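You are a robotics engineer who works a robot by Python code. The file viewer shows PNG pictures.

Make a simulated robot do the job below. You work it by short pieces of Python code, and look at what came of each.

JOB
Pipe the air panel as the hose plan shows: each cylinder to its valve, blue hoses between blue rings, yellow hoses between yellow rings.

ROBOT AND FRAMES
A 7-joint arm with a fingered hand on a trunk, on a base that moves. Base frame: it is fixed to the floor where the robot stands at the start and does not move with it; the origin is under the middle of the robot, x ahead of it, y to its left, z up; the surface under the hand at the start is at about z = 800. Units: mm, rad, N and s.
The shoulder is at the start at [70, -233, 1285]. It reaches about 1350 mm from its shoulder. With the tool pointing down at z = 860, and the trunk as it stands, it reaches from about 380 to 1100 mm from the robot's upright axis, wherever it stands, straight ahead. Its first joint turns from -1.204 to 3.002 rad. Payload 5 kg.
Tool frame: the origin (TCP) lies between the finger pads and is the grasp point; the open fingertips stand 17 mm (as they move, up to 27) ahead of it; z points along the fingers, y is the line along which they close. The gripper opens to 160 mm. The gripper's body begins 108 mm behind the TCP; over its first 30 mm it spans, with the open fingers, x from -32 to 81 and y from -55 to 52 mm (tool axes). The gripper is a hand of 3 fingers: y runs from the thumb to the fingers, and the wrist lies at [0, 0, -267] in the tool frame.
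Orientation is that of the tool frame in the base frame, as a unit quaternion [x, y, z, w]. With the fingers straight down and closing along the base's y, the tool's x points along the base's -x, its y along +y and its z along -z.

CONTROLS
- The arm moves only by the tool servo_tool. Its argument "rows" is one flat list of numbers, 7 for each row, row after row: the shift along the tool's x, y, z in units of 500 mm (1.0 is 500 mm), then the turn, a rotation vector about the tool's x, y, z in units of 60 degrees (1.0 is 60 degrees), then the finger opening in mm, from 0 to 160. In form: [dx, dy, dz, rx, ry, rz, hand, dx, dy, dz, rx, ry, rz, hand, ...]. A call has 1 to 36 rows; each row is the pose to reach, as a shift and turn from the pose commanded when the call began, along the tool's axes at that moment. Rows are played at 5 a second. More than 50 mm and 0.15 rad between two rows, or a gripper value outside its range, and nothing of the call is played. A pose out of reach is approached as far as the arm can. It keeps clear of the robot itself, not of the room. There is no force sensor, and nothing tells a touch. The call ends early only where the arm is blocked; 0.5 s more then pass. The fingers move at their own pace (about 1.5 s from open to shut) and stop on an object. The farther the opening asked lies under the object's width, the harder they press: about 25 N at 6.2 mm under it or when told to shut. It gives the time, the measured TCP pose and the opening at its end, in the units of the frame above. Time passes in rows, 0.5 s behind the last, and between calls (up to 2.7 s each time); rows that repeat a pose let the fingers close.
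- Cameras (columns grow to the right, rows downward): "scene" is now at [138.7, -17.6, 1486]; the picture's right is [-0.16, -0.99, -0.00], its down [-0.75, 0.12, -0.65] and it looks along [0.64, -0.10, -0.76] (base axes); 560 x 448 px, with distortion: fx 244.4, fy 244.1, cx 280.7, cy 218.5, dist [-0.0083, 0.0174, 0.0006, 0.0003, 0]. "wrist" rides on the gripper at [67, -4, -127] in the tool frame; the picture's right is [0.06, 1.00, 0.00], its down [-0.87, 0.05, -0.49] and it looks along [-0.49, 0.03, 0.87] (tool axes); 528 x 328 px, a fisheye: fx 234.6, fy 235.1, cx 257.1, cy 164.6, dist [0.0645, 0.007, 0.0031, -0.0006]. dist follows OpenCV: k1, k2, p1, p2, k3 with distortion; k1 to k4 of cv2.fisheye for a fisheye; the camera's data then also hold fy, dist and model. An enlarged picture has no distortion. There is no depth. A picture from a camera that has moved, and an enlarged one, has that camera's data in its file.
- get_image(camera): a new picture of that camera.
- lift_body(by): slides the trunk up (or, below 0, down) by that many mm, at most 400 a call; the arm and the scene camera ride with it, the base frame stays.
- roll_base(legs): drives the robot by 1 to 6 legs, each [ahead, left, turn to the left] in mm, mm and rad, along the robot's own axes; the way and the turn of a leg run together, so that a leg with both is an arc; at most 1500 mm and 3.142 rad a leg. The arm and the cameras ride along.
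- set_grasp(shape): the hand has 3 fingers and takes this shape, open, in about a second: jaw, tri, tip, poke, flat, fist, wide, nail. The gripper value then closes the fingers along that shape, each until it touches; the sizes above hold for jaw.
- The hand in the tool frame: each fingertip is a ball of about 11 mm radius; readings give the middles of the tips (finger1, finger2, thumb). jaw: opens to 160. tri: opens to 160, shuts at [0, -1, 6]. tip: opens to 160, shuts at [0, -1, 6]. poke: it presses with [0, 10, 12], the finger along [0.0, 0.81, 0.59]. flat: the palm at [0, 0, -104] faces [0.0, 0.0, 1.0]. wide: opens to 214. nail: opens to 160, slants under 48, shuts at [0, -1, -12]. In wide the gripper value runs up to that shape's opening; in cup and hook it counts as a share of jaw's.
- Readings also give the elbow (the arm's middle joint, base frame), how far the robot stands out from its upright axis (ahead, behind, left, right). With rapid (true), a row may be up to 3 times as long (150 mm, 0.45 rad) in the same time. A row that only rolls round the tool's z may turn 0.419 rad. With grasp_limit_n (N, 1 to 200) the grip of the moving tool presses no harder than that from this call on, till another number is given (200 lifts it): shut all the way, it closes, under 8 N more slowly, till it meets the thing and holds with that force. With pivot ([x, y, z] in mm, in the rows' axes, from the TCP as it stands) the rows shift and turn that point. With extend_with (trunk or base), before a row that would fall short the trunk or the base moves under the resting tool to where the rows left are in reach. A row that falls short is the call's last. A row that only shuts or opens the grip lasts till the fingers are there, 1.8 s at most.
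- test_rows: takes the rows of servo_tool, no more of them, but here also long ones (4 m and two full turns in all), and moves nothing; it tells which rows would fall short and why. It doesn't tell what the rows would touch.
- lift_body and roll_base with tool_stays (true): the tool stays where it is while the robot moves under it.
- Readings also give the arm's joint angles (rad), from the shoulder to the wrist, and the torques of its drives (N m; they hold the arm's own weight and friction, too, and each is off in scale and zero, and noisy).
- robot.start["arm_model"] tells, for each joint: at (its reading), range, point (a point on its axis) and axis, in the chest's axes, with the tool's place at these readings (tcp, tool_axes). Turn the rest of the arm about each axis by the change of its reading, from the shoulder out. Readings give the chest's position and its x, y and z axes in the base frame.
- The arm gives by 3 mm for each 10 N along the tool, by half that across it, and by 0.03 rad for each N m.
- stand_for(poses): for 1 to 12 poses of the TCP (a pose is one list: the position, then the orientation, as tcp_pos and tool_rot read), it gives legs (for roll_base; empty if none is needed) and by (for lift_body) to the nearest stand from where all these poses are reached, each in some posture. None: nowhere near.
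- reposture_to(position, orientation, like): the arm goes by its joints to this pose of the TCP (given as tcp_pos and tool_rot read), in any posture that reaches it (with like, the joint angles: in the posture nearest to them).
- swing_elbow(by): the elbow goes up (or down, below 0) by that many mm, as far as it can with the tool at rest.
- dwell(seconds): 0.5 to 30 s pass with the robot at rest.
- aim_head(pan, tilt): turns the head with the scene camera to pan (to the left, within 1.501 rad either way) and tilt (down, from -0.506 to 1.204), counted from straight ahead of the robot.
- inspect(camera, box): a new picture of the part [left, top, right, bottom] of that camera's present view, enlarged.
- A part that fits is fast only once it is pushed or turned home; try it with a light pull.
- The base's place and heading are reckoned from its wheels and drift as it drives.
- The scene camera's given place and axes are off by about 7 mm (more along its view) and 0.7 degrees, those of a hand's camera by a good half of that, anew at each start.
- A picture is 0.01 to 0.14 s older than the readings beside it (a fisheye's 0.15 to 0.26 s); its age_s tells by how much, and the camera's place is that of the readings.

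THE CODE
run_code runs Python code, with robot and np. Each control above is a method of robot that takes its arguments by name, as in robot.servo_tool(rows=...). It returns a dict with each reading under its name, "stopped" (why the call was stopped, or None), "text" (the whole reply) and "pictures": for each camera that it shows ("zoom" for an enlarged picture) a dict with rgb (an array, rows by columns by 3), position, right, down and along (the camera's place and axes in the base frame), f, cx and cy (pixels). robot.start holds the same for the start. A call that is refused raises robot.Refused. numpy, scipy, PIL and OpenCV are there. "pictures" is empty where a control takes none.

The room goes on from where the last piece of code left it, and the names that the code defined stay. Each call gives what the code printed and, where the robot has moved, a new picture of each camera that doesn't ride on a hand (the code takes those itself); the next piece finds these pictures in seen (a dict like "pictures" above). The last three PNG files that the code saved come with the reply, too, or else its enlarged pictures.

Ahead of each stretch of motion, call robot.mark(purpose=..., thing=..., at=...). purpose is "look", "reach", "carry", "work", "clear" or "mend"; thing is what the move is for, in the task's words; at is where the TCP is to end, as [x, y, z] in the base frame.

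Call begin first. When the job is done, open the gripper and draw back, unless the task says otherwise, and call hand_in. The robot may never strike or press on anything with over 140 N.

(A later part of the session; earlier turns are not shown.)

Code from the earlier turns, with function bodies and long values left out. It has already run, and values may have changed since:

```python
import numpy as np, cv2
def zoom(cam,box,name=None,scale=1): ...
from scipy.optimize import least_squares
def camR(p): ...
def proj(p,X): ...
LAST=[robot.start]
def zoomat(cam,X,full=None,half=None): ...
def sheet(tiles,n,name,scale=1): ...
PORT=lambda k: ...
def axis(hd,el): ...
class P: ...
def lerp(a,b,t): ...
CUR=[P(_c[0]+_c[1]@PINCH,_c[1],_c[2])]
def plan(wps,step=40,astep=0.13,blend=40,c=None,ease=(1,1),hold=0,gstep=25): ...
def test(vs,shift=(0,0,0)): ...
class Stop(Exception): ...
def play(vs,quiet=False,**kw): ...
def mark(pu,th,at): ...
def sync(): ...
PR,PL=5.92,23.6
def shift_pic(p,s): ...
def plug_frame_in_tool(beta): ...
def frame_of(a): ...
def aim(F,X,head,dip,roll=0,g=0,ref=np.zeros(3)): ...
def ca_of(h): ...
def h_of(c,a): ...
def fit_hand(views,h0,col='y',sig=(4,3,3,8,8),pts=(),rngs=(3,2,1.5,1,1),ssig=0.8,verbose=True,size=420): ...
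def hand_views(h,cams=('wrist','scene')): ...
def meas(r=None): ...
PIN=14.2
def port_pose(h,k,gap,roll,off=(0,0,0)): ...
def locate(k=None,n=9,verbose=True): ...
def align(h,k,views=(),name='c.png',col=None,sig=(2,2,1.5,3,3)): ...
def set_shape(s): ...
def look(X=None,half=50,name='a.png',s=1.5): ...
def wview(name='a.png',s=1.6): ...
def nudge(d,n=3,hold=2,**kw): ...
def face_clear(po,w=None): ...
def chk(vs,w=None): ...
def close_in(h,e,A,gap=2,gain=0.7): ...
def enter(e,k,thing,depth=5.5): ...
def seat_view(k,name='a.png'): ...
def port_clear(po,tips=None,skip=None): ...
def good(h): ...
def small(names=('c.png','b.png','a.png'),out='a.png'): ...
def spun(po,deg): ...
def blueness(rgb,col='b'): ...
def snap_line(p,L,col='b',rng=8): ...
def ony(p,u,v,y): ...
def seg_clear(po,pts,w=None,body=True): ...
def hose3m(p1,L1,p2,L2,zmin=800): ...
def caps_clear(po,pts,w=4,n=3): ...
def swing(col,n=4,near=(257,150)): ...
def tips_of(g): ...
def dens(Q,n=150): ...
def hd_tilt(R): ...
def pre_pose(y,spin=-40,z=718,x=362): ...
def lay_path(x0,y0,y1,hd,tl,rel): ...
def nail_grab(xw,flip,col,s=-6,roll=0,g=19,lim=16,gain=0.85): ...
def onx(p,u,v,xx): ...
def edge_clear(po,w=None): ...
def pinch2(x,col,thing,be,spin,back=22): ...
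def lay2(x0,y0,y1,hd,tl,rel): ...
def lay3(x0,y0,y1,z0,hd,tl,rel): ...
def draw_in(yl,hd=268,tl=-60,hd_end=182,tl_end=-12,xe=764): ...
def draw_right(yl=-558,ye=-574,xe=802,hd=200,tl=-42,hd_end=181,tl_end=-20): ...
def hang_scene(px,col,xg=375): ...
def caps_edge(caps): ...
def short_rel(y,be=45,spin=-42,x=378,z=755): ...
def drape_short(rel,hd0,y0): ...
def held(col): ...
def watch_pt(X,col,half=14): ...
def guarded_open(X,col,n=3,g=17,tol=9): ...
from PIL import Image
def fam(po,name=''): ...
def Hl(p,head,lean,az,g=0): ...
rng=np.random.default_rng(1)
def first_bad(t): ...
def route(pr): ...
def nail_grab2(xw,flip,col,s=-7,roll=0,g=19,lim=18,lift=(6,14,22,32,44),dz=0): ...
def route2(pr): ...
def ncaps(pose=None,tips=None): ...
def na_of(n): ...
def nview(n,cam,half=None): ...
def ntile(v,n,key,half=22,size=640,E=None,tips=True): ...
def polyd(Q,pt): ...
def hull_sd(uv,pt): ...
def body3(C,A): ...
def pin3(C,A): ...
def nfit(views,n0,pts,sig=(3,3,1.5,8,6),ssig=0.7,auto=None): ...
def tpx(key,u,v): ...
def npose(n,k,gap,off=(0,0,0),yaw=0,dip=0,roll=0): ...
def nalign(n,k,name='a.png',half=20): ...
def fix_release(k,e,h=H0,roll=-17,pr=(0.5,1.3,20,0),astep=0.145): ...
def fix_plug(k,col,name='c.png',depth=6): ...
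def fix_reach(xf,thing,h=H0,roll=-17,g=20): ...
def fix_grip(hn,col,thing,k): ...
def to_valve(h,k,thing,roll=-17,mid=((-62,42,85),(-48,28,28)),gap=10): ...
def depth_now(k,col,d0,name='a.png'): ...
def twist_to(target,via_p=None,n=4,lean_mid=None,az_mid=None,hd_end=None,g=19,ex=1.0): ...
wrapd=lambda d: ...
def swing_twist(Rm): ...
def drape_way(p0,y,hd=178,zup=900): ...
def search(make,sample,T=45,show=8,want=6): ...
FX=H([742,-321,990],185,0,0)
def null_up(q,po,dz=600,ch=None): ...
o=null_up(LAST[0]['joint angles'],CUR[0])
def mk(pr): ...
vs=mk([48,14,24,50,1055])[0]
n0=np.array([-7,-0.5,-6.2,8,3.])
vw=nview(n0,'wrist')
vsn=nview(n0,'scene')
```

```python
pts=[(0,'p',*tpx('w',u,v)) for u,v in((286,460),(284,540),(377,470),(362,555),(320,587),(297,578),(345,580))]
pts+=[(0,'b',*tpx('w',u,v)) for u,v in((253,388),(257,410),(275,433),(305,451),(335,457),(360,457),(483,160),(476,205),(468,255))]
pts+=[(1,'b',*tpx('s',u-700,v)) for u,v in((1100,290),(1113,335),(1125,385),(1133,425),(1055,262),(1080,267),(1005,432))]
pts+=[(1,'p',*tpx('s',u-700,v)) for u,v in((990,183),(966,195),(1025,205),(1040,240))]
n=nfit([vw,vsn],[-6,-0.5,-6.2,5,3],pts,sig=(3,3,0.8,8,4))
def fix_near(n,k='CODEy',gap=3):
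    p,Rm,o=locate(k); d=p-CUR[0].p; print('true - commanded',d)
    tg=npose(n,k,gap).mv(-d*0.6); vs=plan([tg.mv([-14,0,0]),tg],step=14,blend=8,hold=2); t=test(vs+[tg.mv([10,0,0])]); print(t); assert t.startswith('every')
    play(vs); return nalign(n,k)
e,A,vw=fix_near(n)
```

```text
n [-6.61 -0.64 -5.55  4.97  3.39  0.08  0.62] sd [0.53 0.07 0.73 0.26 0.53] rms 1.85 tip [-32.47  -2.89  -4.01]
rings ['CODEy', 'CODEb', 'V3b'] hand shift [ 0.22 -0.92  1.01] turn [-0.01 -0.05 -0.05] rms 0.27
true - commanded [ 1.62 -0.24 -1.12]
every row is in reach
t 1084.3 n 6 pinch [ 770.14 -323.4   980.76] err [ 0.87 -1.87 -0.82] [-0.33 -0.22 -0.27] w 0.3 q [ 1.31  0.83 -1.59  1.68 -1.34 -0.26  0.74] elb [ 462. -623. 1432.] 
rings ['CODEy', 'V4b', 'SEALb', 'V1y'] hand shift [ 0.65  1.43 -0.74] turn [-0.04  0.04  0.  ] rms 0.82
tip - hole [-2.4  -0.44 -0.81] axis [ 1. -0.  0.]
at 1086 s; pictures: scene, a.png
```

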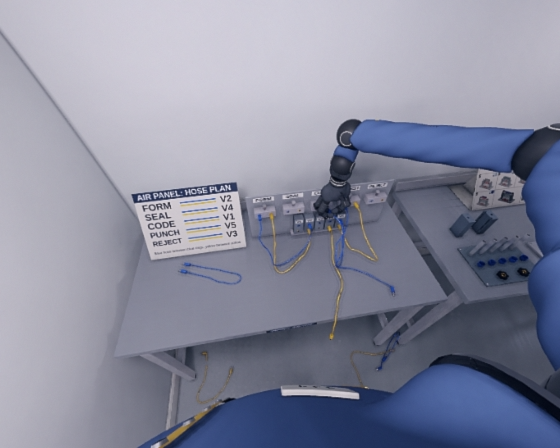

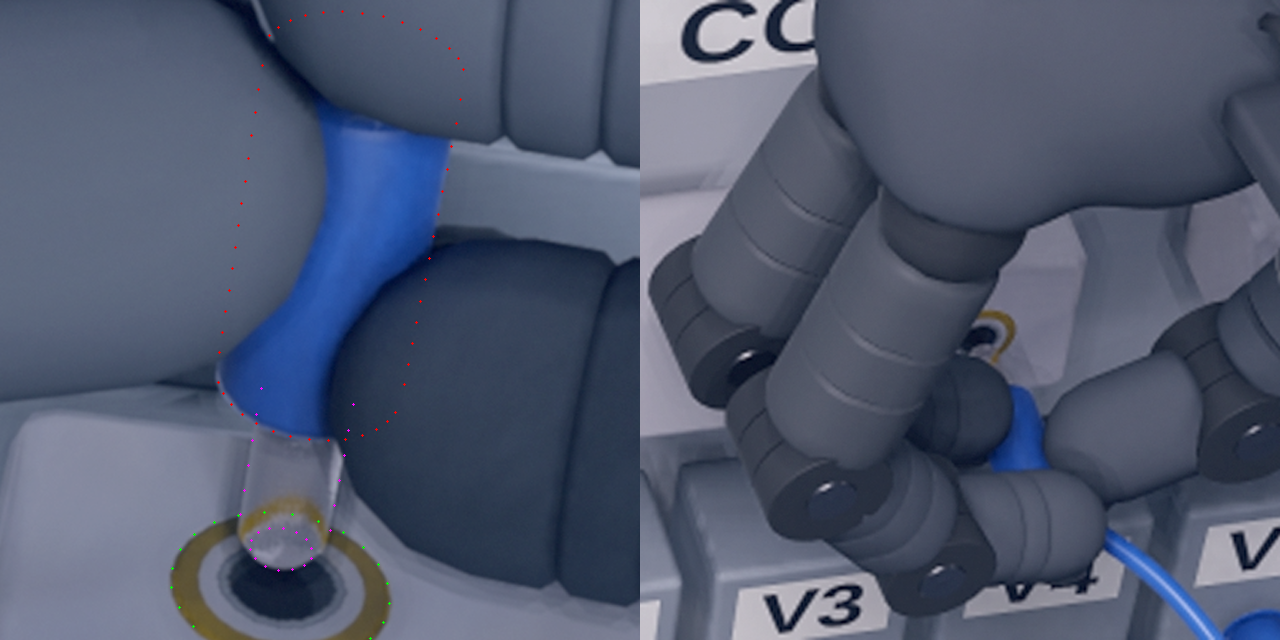

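```python
def fix_in(n,e,k='CODEy',depth=6.3,zc=0.3):
    c=CUR[0].mv([0,-e[1],-e[2]*zc]); p0=meas()[0]; D=depth-e[0]
    play([c.mv([d,0,0]) for d in(1.2,3,5,0.8*D,D,D)],quiet=True); print('moved',meas()[0]-p0,'of',D,LAST[0]['fingertips'])
    return nalign(n,k)
e,A,vw=fix_in(n,e)
```

```text
t 1087.0 n 6 pinch [ 772.73 -321.79  980.26] err [-5.23 -0.7  -1.56] [-0.41 -0.07 -0.28] w 0.3 q [ 1.39  0.82 -1.72  1.68 -1.27 -0.21  0.76] elb [ 470. -624. 1462.] stopped in row 5: the arm was blocked; the commanded pose is now the measured one
t: 1087.0
tcp_pos: [772.3, -322.7, 979.7]
tool_rot: [-0.041, 0.999, -0.005, 0.03]
gripper_width: 0.3
shape: nail
fingertips: [[14.8, 2.7, -12.1], [-15.4, 11.3, -10.9], [0.5, -12.3, -11.7]]
joint angles: [1.391, 0.824, -1.721, 1.681, -1.267, -0.209, 0.759]
joint torques: [42.1, -3.48, 21.92, -2.28, 0.14, -0.6, -0.28]
elbow: [469.9, -623.5, 1461.5]
joints allow a turn about the tool's z of: [2.269, -4.014]
trunk travel left (down, up): [-929.0, 11.0]
robot x, y, heading: [-2.1, -0.1, 0.003]
stands out: [835.0, 280.0, 280.0, 717.0]
chest position: [6.4, -7.7, 1537.7]
chest axes: [[1.0, 0.0, -0.0043], [0.0, 1.0, 0.0047], [0.0043, -0.0047, 1.0]]
head pan, tilt: [-0.155, 0.857]
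stopped in row 5: the arm was blocked; the commanded pose is now the measured one
Traceback (most recent call last):
  File "code371", line 6, in <module>
    e,A,vw=fix_in(n,e)
           ~~~~~~^^^^^
  File "code371", line 4, in fix_in
    play([c.mv([d,0,0]) for d in(1.2,3,5,0.8*D,D,D)],quiet=True); print('moved',meas()[0]-p0,'of',D,LAST[0]['fingertips'])
    ~~~~^^^^^^^^^^^^^^^^^^^^^^^^^^^^^^^^^^^^^^^^^^^^^^^^^^^^^^^^
  File "code19", line 51, in play
    print(r['text']); raise Stop()
                      ^^^^^^^^^^^^
Stop
at 1087 s; pictures: scene
```

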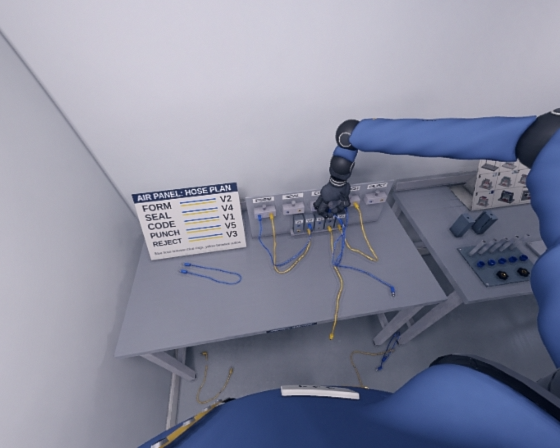

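```python
sync(); e,A,vw=nalign(n,'CODEy'); print(LAST[0]['fingertips'])
z=zoomat('scene',PORT('CODEy')-[8,0,0],half=7); Image.fromarray((255*(z['rgb']/255.)**0.7).astype(np.uint8)).resize((700,560),Image.BICUBIC).save('b.png')
```

```text
rings ['CODEy', 'SEALb', 'V1y'] hand shift [ 0.54 -0.53 -0.65] turn [ 0.06 -0.04 -0.09] rms 0.51
tip - hole [-0.02 -0.66 -1.16] axis [ 1.   -0.01  0.  ]
[[14.8, 2.7, -12.1], [-15.4, 11.3, -10.9], [0.5, -12.3, -11.7]]
at 1091 s; pictures: a.png, b.png
```

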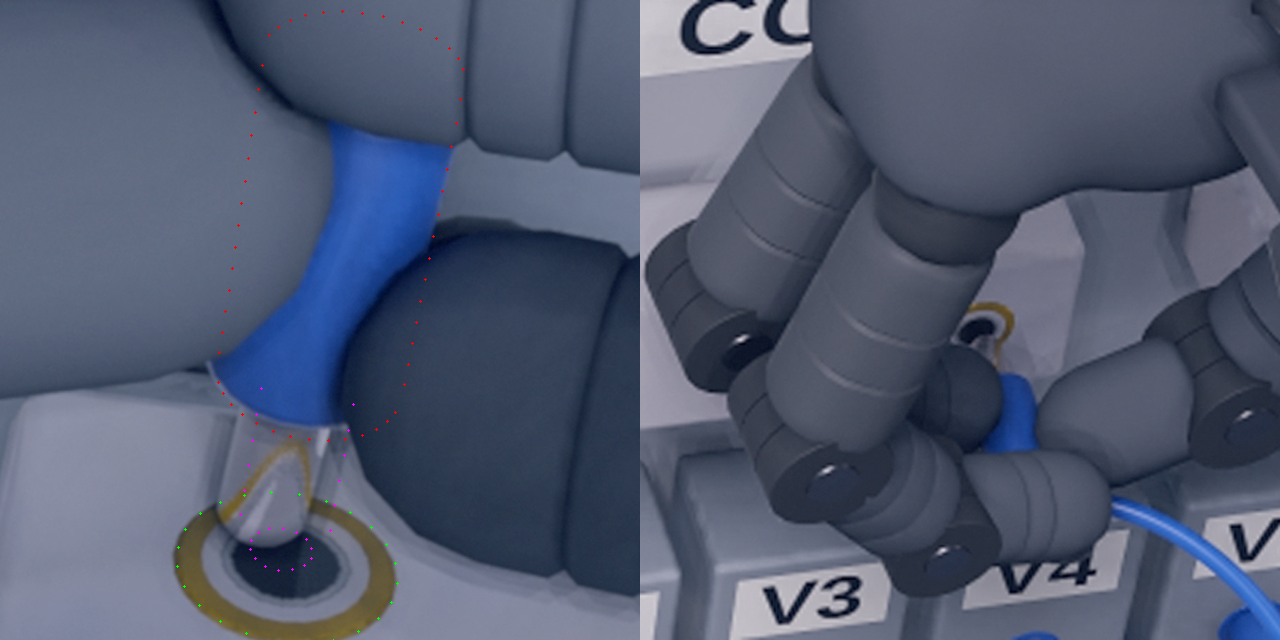

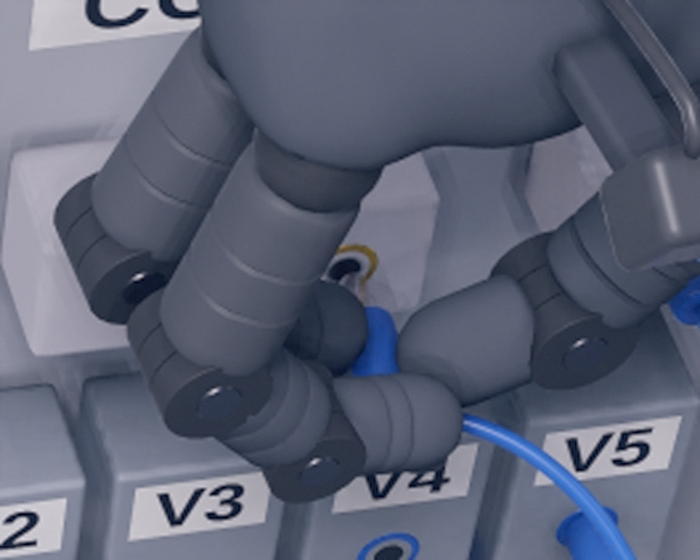

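```python
def nfit2(views,n0,pts,sig=(3,3,1.5,8,6),ssig=0.7,touch=None):
    from scipy.spatial import ConvexHull
    n0=np.array(n0,float)
    def f(x):
        c,a=na_of(x); r=list((x[:5]-n0)/sig)+list(x[5:7]/ssig); cache={}
        if touch is not None: r.append(((touch[0]+touch[1]@(c+a*(PL/2+PIN)))[0]-touch[2])/0.15)
        for i,part,u,v in pts:
            z,p,Rm=views[i]
            if (i,part) not in cache:
                zz=shift_pic(z,x[5:7]) if i else z; C=p+Rm@c; A=Rm@a; uv=proj(zz,body3(C,A) if part=='b' else pin3(C,A))
                cache[i,part]=(ConvexHull(uv).equations,z['f']/((C-z['position'])@camR(z)[:,2]))
            eq,s=cache[i,part]; r.append((eq[:,:2]@[u,v]+eq[:,2]).max()/s/(0.25 if i else 0.12))
        return np.array(r)
    so=least_squares(f,np.r_[n0,0,0],loss='soft_l1',f_scale=1.5); x=so.x
    sd=np.sqrt(np.diag(np.linalg.inv(so.jac.T@so.jac))); c,a=na_of(x)
    print('n',x,'sd',sd[:5],'rms %.2f'%np.sqrt(np.mean(so.fun**2)),'tip',c+a*(PL/2+PIN)); return x[:5]
pts=[(0,'p',*tpx('w',u,v)) for u,v in((228,420),(217,505),(328,430),(313,505),(265,548),(235,535),(300,537))]
pts+=[(0,'b',*tpx('w',u,v)) for u,v in((208,362),(222,392),(250,412),(290,425),(330,427),(452,147),(440,200),(432,235))]
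pt,Rt,_=locate('CODEy')
n2=nfit2([vw],n,pts,sig=(3,3,3,8,8),touch=(pt,Rt,PORT('CODEy')[0]-0.1))
n3=nfit2([vw],n,pts,sig=(3,3,3,8,8))
for q in(n2,n3):
    c,a=na_of(q); print(pt+Rt@(c+a*(PL/2+PIN))-PORT('CODEy'))
sheet([ntile(vw,n2,'w2',half=20,size=640,tips=False),ntile(nview(n2,'scene'),n2,'s',half=24,size=640)],2,'a.png')
```

```text
rings ['CODEy', 'SEALb', 'V1y'] hand shift [ 0.73 -0.4  -0.72] turn [ 0.03 -0.01 -0.06] rms 0.48
n [-6.46 -0.8  -4.84  8.04  5.84  0.    0.  ] sd [0.14 0.07 0.24 0.26 0.56] rms 1.14 tip [-32.07  -4.42  -2.19]
n [-4.47 -0.91 -7.69  7.7   6.54  0.    0.  ] sd [1.42 0.1  2.03 0.34 0.73] rms 1.04 tip [-30.06  -4.37  -4.73]
[-0.12 -1.95 -3.29]
[-2.28 -2.04 -0.87]
at 1091 s; pictures: a.png
```

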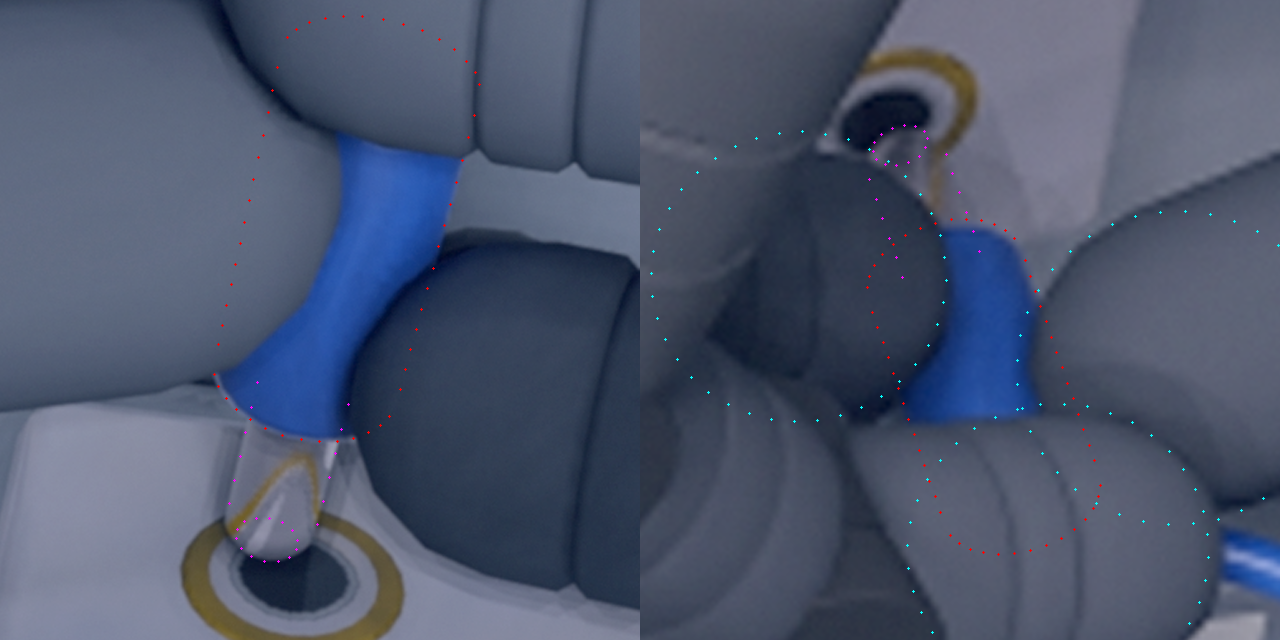

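```python
n=n2; mark('mend','blue hose for V4',CUR[0].mv([0,2,3]))
d=pt-CUR[0].p; tg=npose(n,'CODEy',2.5).mv(-d); c=CUR[0]
play([c.mv([-2.5,0,0]),lerp(c.mv([-3,0,0]),tg,0.6),tg,tg,tg],quiet=True); print(LAST[0]['fingertips'],LAST[0]['joint angles'])
e,A,vw=nalign(n,'CODEy')
```

```text
[[14.2, 2.2, -12.4], [-14.7, 10.7, -9.9], [0.5, -12.3, -11.7]] [1.389, 0.843, -1.719, 1.714, -1.237, -0.241, 0.709]
rings ['V4b', 'V3y', 'SEALb', 'V1y'] hand shift [ 0.55 -1.13 -0.29] turn [-0.05  0.04 -0.07] rms 0.78
tip - hole [-1.54  0.62  0.51] axis [ 1. -0. -0.]
at 1092 s; pictures: scene, a.png
```

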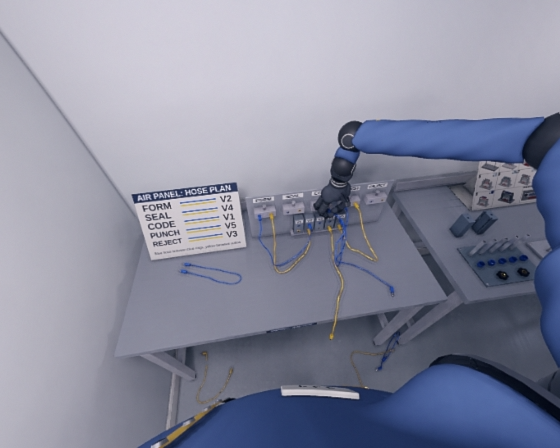

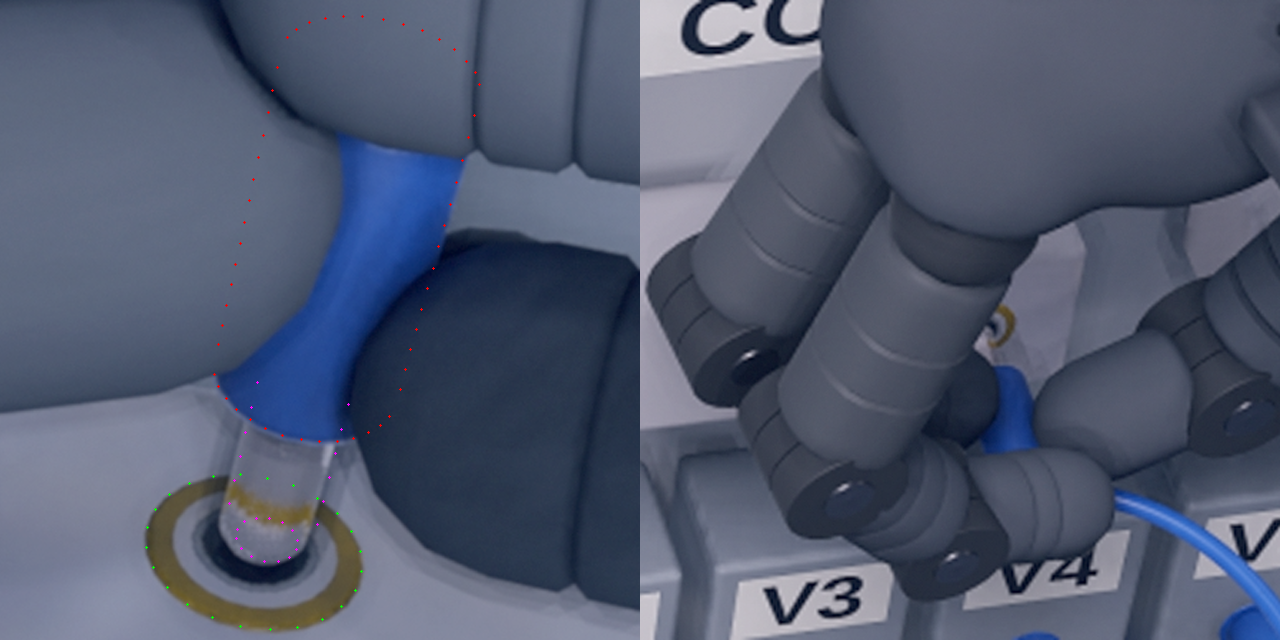

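```python
def fix_in(n,e,k='CODEy',depth=6.3,zc=0.8):
    c=CUR[0].mv([0,-e[1]*0.8,-e[2]*zc]); p0=meas()[0]; D=depth-e[0]; D1=2.2-e[0]
    play([c.mv([d,0,0]) for d in(0.3,0.5*D1,D1,D1)],quiet=True); mv=meas()[0]-p0; print('moved',mv,'of',D1)
    e1,A,vw=nalign(n,k,'b.png')
    if e1[0]<0.9: print('NOT IN'); return e1,A,vw
    c=CUR[0]; D=depth-e1[0]; play([c.mv([d,0,0]) for d in(0.4*D,0.8*D,D,D)],quiet=True); print(LAST[0]['fingertips'])
    return nalign(n,k)
mark('carry','blue hose for V4',CUR[0].mv([8,0,0]))
e,A,vw=fix_in(n,e)
```

```text
moved [ 4.76 -0.35 -1.32] of 3.7424163291501147
rings ['V4b', 'V3y', 'SEALb', 'V1y'] hand shift [-0.77 -1.48  0.09] turn [-0.    0.1  -0.08] rms 1.10
tip - hole [ 1.9  -0.08 -0.47] axis [ 1. -0. -0.]
[[15.3, -0.2, -13.9], [-14.7, 12.4, -9.8], [0.4, -11.5, -12.5]]
rings ['V4b', 'V3y', 'SEALb', 'V1y'] hand shift [ 1.08 -0.64 -1.07] turn [ 0.02  0.06 -0.09] rms 0.83
tip - hole [ 5.72 -0.14 -0.33] axis [ 1. -0. -0.]
at 1094 s; pictures: scene, b.png, a.png
```

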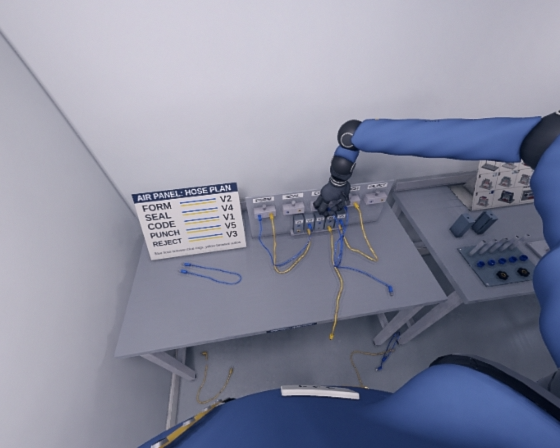

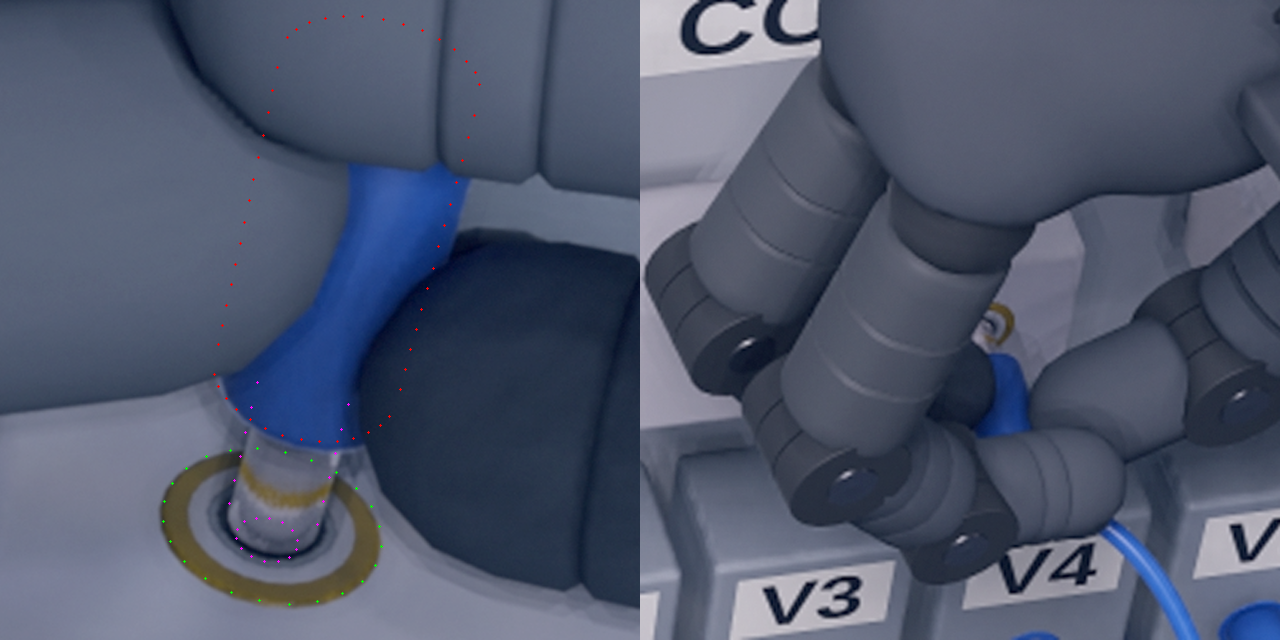

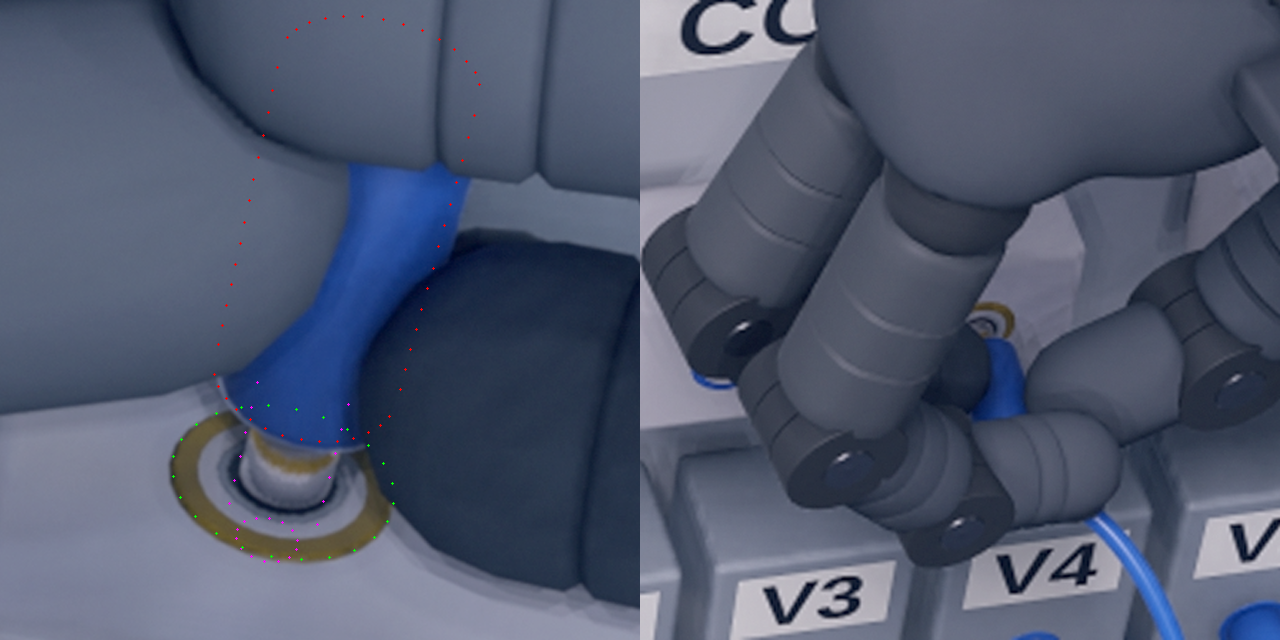

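```python
H1=np.array([4.2,-1.5,0,33,11.])
def fix_turn(k,e,thing,col):
    for pr in((0.7,1.3,45,-5),(0.6,1.4,40,-10),(0.8,1.1,50,-10),(0.5,1.3,55,-5),(0.9,1.0,55,-5)):
        vs,up=fix_release(k,e,h=H1,pr=pr); t=test(vs); print(t[:100])
        if t.startswith('every'): break
    else: raise Stop()
    mark('clear',thing,up); play(vs); wview('b.png',1.5)
    return fix_plug(k,col,'a.png')
xf,v=fix_turn('CODEy',e,'blue hose for V4','b')
```

```text
every row is in reach
t 1102.7 n 32 pinch [ 713.02 -320.39 1070.8 ] err [0.93 0.48 0.48] [-0.17 -0.07 -0.  ] w 29.4 q [ 0.2   0.62 -0.84  2.2   1.48 -1.09  1.55] elb [ 188. -541. 1079.] 
rings ['V3b', 'V4b', 'REJECTb', 'V1b', 'V3y'] hand shift [ 0.14 -0.38 -1.21] turn [0.01 0.01 0.03] rms 0.85
depth, heading, elevation, shift [ 6.37 -3.95 -1.6   0.02  0.32  0.06] n 53 rms 0.43
at 1103 s; pictures: scene, b.png, a.png
```

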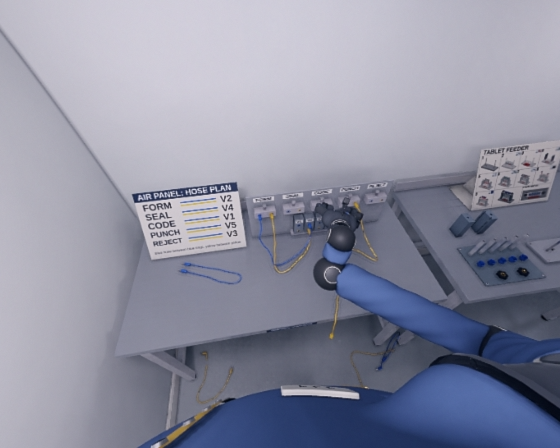

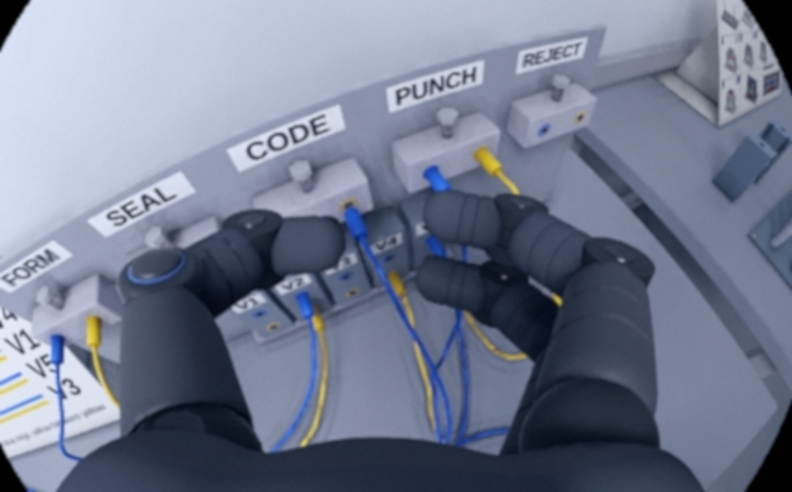

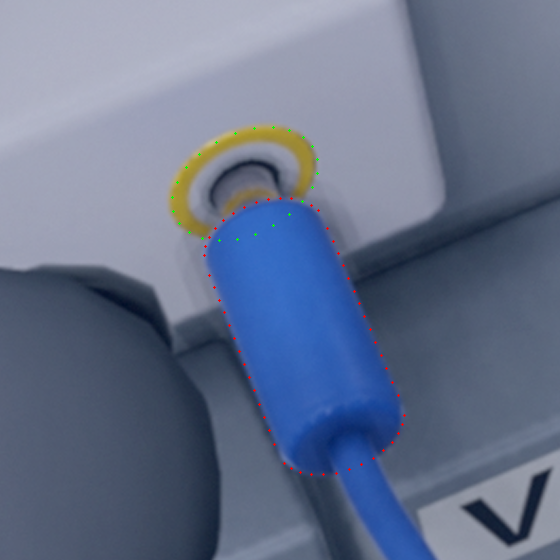

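```python
def fix_reach(xf,thing,col,k='CODEy',h=H1,roll=-17,g=16):
    c,a=ca_of(h); gp=aim(frame_of(a),xf[:3],0,0,roll,ref=c,g=g); e0=meas()[0]-CUR[0].p; gp=gp.mv(-0.4*e0)
    vs=plan([gp.mv([-32,-3,46],g=44),gp.mv([-19,-1,17],g=34),gp.mv([-9,0,2],g=20),gp],c=P(CUR[0].p,CUR[0].R,160),step=18,blend=10,gstep=19,hold=1)
    t=test(vs); print(len(vs),t[:200],'face',[round(face_clear(v)) for v in vs],port_clear(gp,tips_of(g))); 
    if not t.startswith('every'): raise Stop()
    mark('reach',thing,gp); set_shape('jaw'); play(vs,grasp_limit_n=18)
    xf2,v=fix_plug(k,col,'a.png',depth=6.5); p,Rm=meas(); hn=h_of(Rm.T@(xf2[:3]-p),Rm.T@axis(*xf2[3:5])); print('h now',hn); return hn
hn=fix_reach(xf,'blue hose for V4','b'); wview('b.png',1.3)
```

```text
13 every row is in reach face [38, 37, 36, 36, 35, 34, 33, 29, 23, 18, 11, 7, 7] {}
t 1107.3 n 13 pinch [ 776.02 -313.67  984.48] err [1.97 0.4  0.51] [-0.07  0.06 -0.07] w 16.4 q [ 0.13  0.55 -0.72  1.97  1.02 -0.99  1.93] elb [ 163. -504. 1056.] 
rings ['V3b', 'SEALy', 'V3y', 'SEALb', 'V1y'] hand shift [-0.53  0.76 -0.66] turn [ 0.07 -0.13  0.1 ] rms 1.01
depth, heading, elevation, shift [ 6.45 -4.14 -1.64  0.01  0.22 -0.18] n 53 rms 0.49
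h now [ 3.59 -2.62 -1.36 30.27  7.56]
at 1107 s; pictures: scene, a.png, b.png
```

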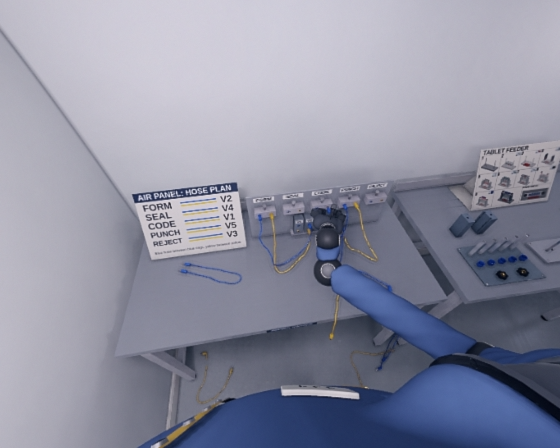

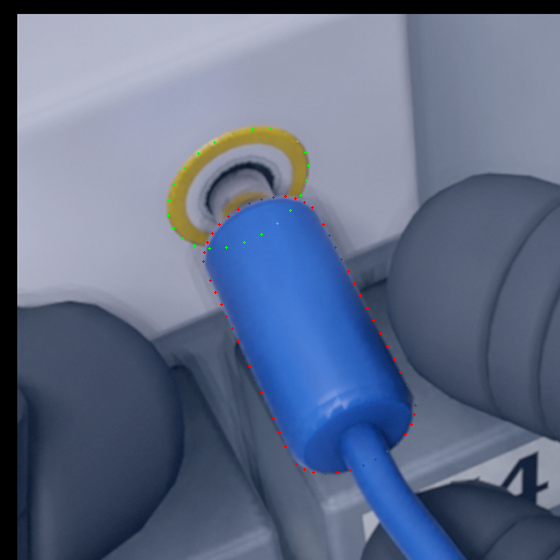

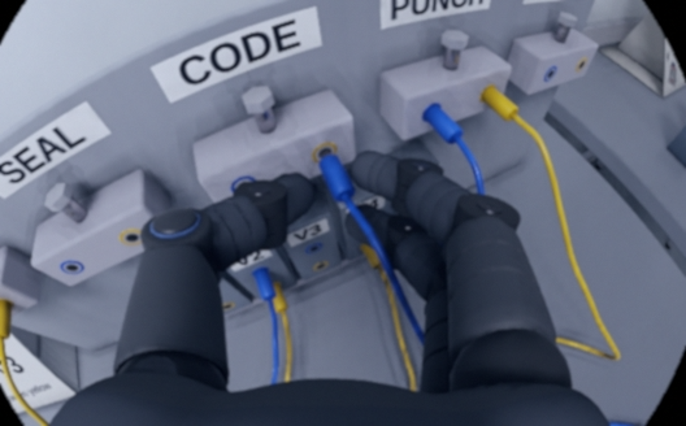

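```python
def fix_grip(hn,col,thing,k):
    c=CUR[0]; d=c.R@plug_frame_in_tool(hn[3])@np.array([hn[0]-4.2,0.5*(hn[1]+1.5),hn[2]-0.1]); g=c.mv(d)
    play([g.mv([0,0,0],g=16),g.mv([0,0,0],g=12),g.mv([0,0,0],g=8),g.mv([0,0,0],g=0)],grasp_limit_n=18,quiet=True); print('w',LAST[0]['gripper_width'],LAST[0]['fingertips'])
    mark('carry',thing,PORT(k)-[28,0,0]); p0=meas()[0]
    play([CUR[0].mv([-x,0,0]) for x in(2,5,10,17,22)],quiet=True); print('moved',meas()[0]-p0,'w',LAST[0]['gripper_width'])
    h0=np.array([4.0,-2,-0.3,32,12]); h,t=fit_hand(hand_views(h0,('wrist',)),h0,col,sig=(2,2,0.7,2,3)); sheet(t,1,'a.png',1.3); return h
h=fix_grip(hn,'b','blue hose for V4','V4b'); wview('b.png',1.3)
for roll in(-40,-30,-25,-20,-17,-12,-5):
    po=port_pose(h,'V4b',-PIN,roll); print(roll,port_clear(po),port_clear(po.mv([-12,0,0]),tips_of(14)))
```

```text
w 4.1 [[14.7, 15.0, 7.1], [-15.5, 9.1, 7.2], [0.1, -15.7, 4.8]]
moved [-22.     0.61   0.47] w 0.0
h [ 5.55 -1.19 -0.26 33.84 11.3   0.    0.  ] sd [0.45 0.2  0.65 1.57 0.7 ] n [37] rms 0.88 tip [ 20.33 -12.4   31.53]
-40 {'V2b': 11.1, 'V4y': 0.6} {'V4y': 14.6}
-30 {'V4y': 2.4} {'V4y': 14.8}
-25 {'V4y': 3.7} {'V4y': 13.7}
-20 {'V4y': 5.2, 'V5b': 14.8} {'V4y': 12.8}
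-17 {'V4y': 6.1, 'V5b': 13.8} {'V4y': 12.3}
-12 {'V4y': 7.8, 'V5b': 12.1} {'V4y': 11.7}
-5 {'V4y': 10.3, 'V5b': 10.1} {'V4y': 11.3}
at 1110 s; pictures: scene, a.png, b.png
```

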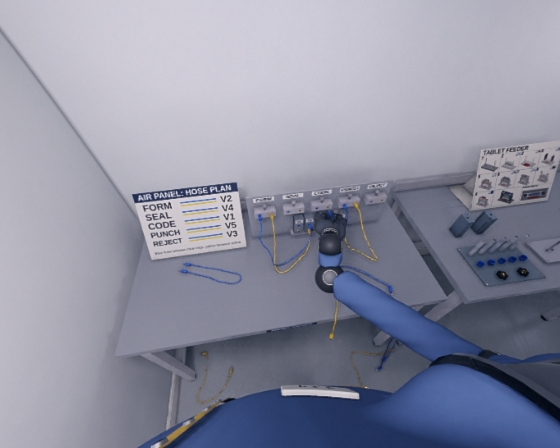

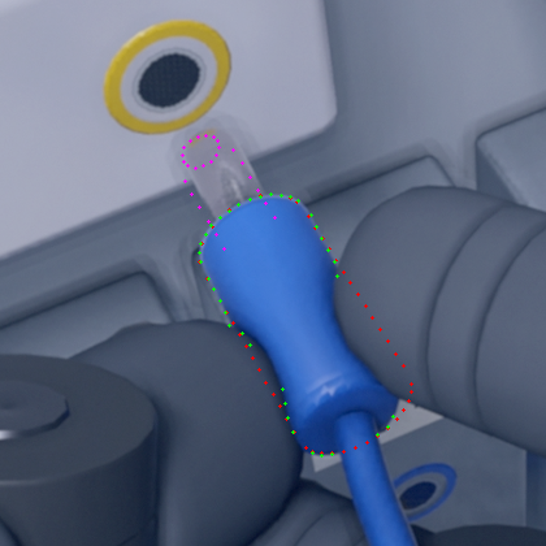

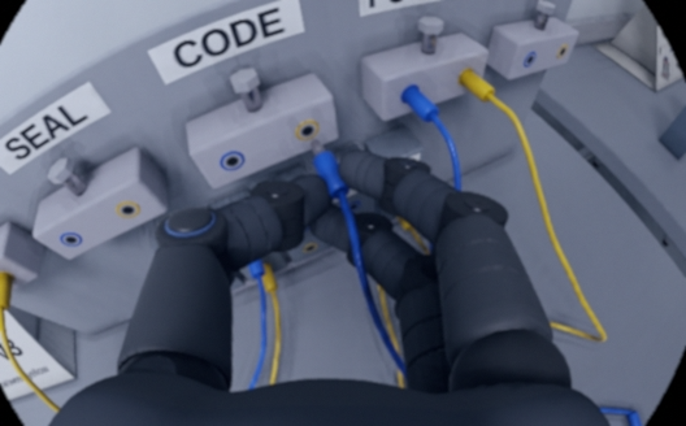

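```python
h,e,A=to_valve(h,'V4b','blue hose for V4',roll=-11,mid=((-60,52,70),(-50,40,18))); wview('b.png',1.5)
```

```text
after: every row is in reach
[]
n 10 face 27 edge 49 wrist 140 q [ 0.04  0.61 -0.67  1.85  0.71 -0.88  2.36] every row is in reach
t 1112.5 n 10 pinch [ 756.37 -338.2   883.14] err [-0.23  1.15 -0.11] [-0.13 -0.21  0.04] w 0.0 q [ 0.04  0.61 -0.68  1.86  0.74 -0.87  2.35] elb [ 117. -533. 1066.] 
wrist clearance 137
h [ 5.7  -1.13 -0.48 33.99 11.13 -0.   -0.  ] sd [0.48 0.21 0.64 1.37 0.71] n [35] rms 0.78 tip [ 20.33 -12.38  31.74]
rings ['V4b', 'V3b', 'CODEb', 'V1b', 'V1y'] hand shift [ 1.08 -0.92 -2.14] turn [-0.04 -0.03 -0.1 ] rms 0.50
tip - hole [-9.01  0.12 -2.19] axis [ 1.   -0.    0.01]
at 1112 s; pictures: scene, a.png, b.png
```

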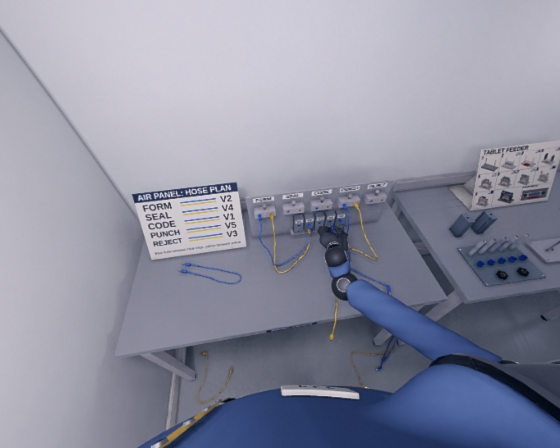

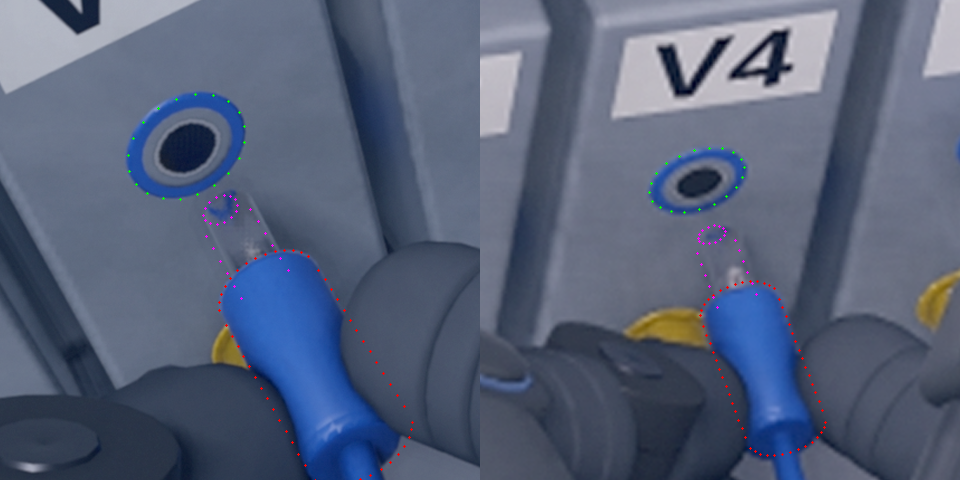

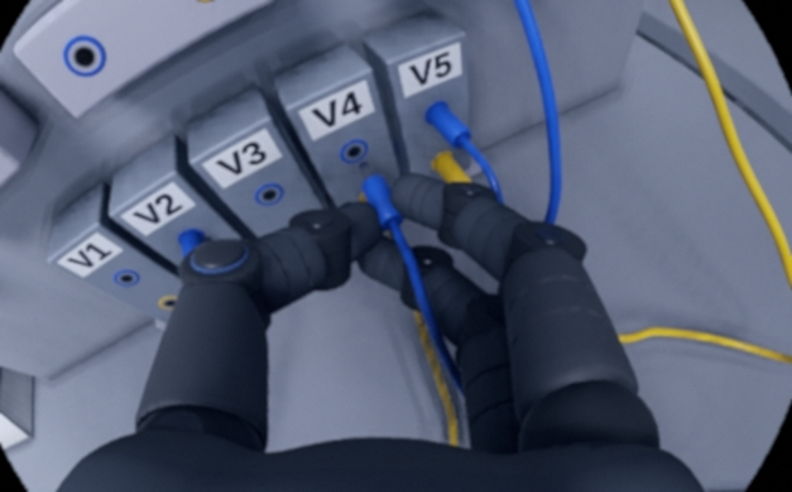

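```python
SG=(2,2,0.6,2,3)
def plug_in2(h,e,A,k,thing,over=24.0):
    mark('carry',thing,CUR[0].mv([24,0,0]))
    close_in(h,e,A); h,e,A=align(h,k,name='c.png',sig=SG)
    if np.hypot(e[1],e[2])>1.3 or e[0]<-3.5:
        nudge([max(0,-1.8-e[0]),-e[1],-e[2]],n=1,hold=2); h,e,A=align(h,k,name='c.png',sig=SG)
    if np.hypot(e[1],e[2])>1.5: print('not lined up'); return h,e,False
    lag=enter(np.array([e[0],e[1],e[2]+0.0]),k,thing)
    h2,e2,A2=align(h,k,name='b.png',sig=SG)
    if not(lag<3.4 and e2[0]>2.6 and np.hypot(e2[1],e2[2]+0.3)<1.4): print('NOT IN'); return h2,e2,False
    c=CUR[0].mv([0,-0.5*e2[1],-0.5*e2[2]]); p0=meas()[0]; d=over-e2[0]
    play([c.mv([x,0,0]) for x in(2,5,9,13,16,d-1.5,d,d)],grasp_limit_n=60,quiet=True)
    mv=meas()[0]-p0; print('pushed: moved',mv,'lag %.1f'%(d-mv[0]),'w',LAST[0]['gripper_width']); seat_view(k); return h2,e2,True
h,e,ok=plug_in2(h,e,A,'V4b','blue hose for V4'); print(ok); small()
```

```text
h [ 5.54 -1.19 -0.52 34.89 10.87 -0.   -0.  ] sd [0.41 0.2  0.55 1.39 0.67] n [34] rms 0.76 tip [ 20.68 -12.38  31.39]
rings ['V3b', 'CODEb', 'V1b'] hand shift [ 0.72 -0.8  -1.69] turn [-0.05  0.    0.  ] rms 0.41
tip - hole [-2.26  0.25  1.43] axis [ 1.   -0.    0.02]
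h [ 5.59 -1.2  -0.63 35.31 10.93 -0.   -0.  ] sd [0.43 0.2  0.56 1.37 0.68] n [35] rms 0.77 tip [ 20.76 -12.45  31.36]
rings ['V4b', 'V3b', 'CODEb', 'V1b'] hand shift [ 1.37 -1.12  0.58] turn [-0.07 -0.17  0.06] rms 0.56
tip - hole [-2.16 -0.62  0.84] axis [1.   0.   0.03]
entered: moved [ 8.48 -1.    0.77] of 7.7
h [ 5.53 -0.81 -0.56 35.55 10.74  0.    0.  ] sd [0.37 0.21 0.54 1.3  0.97] n [29] rms 0.26 tip [ 20.74 -12.78  31.21]
rings ['V3b', 'CODEb', 'V1b'] hand shift [-0.87  0.38 -1.62] turn [0.03 0.04 0.03] rms 0.40
tip - hole [ 4.09  0.19 -0.47] axis [ 1.   -0.    0.03]
pushed: moved [14.41  3.05  0.34] lag 5.5 w 0.0
True
at 1117 s; pictures: scene, a.png
```

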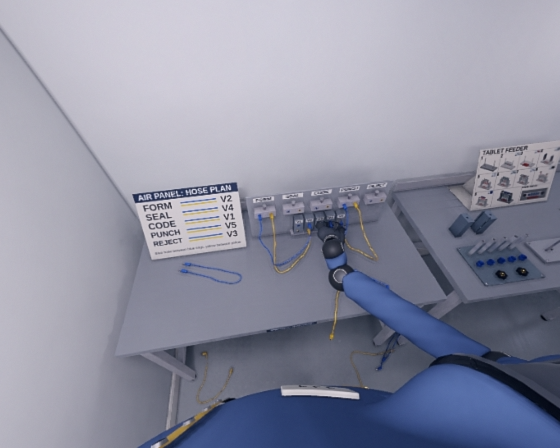

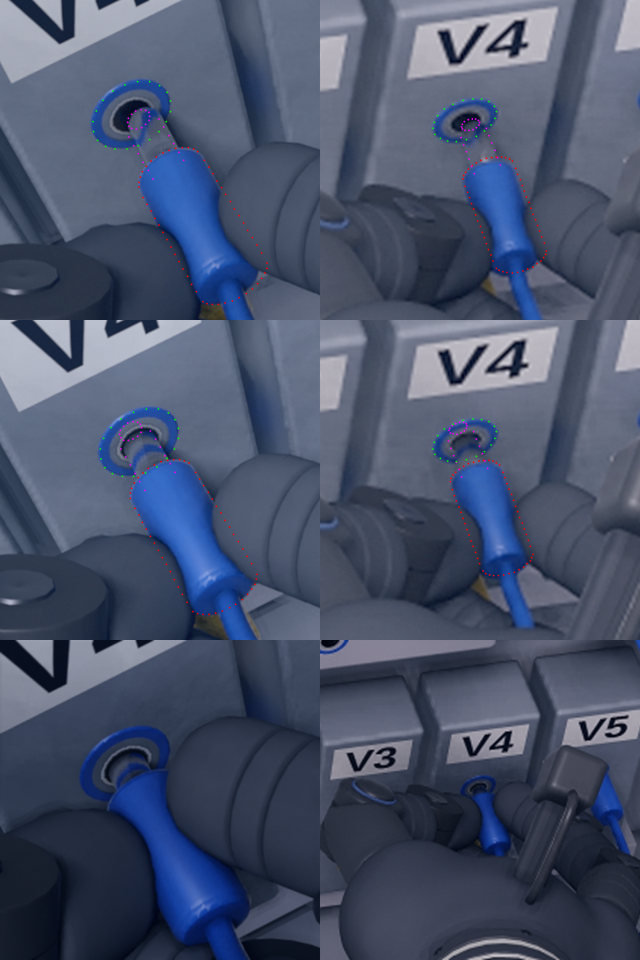

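```python
print(LAST[0]['fingertips'],LAST[0]['gripper_width'],LAST[0]['joint torques'])
d=depth_now('V4b','b',8.5,'b.png')
pt,Rt,_=locate('V4b',verbose=False); off=pt-CUR[0].p
def regrip_pose(k,depth,h=np.array([5.0,-1.5,0,33,11.])):
    """hand pose, orientation kept, that pinches a plug sitting straight in the port"""
    c,a=ca_of(h); Rm=CUR[0].R; return P(PORT(k)-[PL/2+PIN-depth,0,0]-Rm@c,Rm,14)
tg=regrip_pose('V4b',8.5); print('true now',pt,'commanded',CUR[0].p,'target',tg.p, 'axis in hand',h_of(np.zeros(3),CUR[0].R.T@[1,0,0])[3:])
z=zoom('wrist',[215,95,305,185]); Image.fromarray((255*(z['rgb']/255.)**0.6).astype(np.uint8)).resize((700,700*z['rgb'].shape[0]//z['rgb'].shape[1]),Image.BICUBIC).save('a.png')
```

```text
[[15.8, 13.0, 5.8], [-15.6, -1.3, 3.7], [0.5, -9.7, 3.5]] 0.0 [25.33, 9.01, 17.9, 11.95, -0.15, 3.66, -0.22]
rings ['CODEb', 'V1b'] hand shift [-1.71 -1.51 -0.27] turn [0.   0.07 0.02] rms 0.54
depth, heading, elevation, shift [ 8.3  -1.64  4.23 -0.01 -0.17  0.11] n 25 rms 1.35
tips [array([-16.31, -12.08,   3.7 ]), array([-23.47,  14.32, -17.44]), array([-13.87,  14.68,  -2.03])] mid [-15.09   1.3    0.84] lag [ 7.41 -0.86 -0.3 ]
true now [ 784.23 -338.27  883.7 ] commanded [ 791.63 -339.14  883.4 ] target [ 775.7  -339.19  883.03] axis in hand [33.84 11.3 ]
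at 1117 s; pictures: b.png, a.png
```

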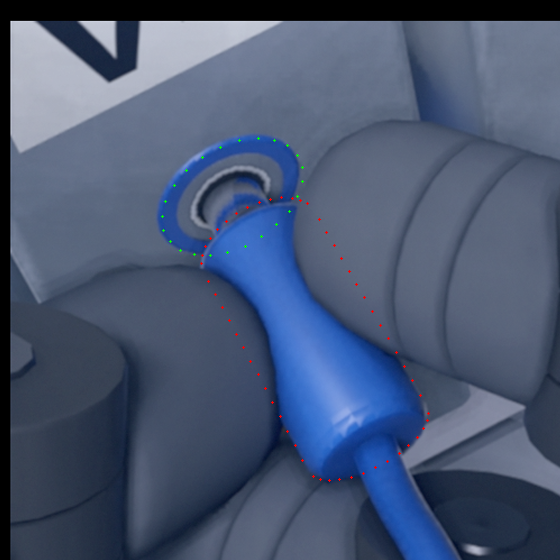

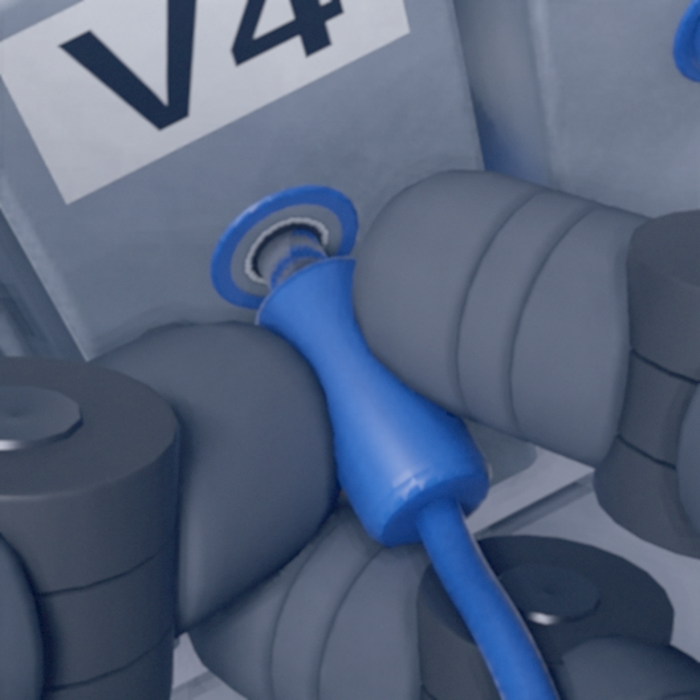

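```python
mark('mend','blue hose for V4',CUR[0].mv([-8,0,0]))
tg=regrip_pose('V4b',8.5,np.array([5.2,-1.5,1.2,33,11.])); c=CUR[0].mv([-7.4,0.5,0])
play([lerp(CUR[0],c,0.6),c,c.mv([-1,0,0],g=13),lerp(c,tg,0.6).mv([0,0,0],g=13),tg.mv([0,0,0],g=13),tg.mv([0,0,0],g=13)],grasp_limit_n=60,quiet=True)
xf2,v=fix_plug('V4b','b','a.png',depth=8.5); p,Rm=meas(); hn=h_of(Rm.T@(xf2[:3]-p),Rm.T@axis(*xf2[3:5])); print('h now',hn)
pt,Rt,_=locate('V4b',verbose=False); print('true - target',pt-tg.p)
```

```text
rings ['CODEb', 'V1b'] hand shift [ 1.11 -0.2  -1.34] turn [ 0.03 -0.07 -0.1 ] rms 0.52
depth, heading, elevation, shift [ 7.17 -1.06  0.52 -0.02 -0.09  0.18] n 49 rms 0.75
h now [ 3.42 -1.19  2.58 34.04 10.33]
true - target [ 0.42 -0.58 -1.36]
at 1119 s; pictures: scene, a.png
```

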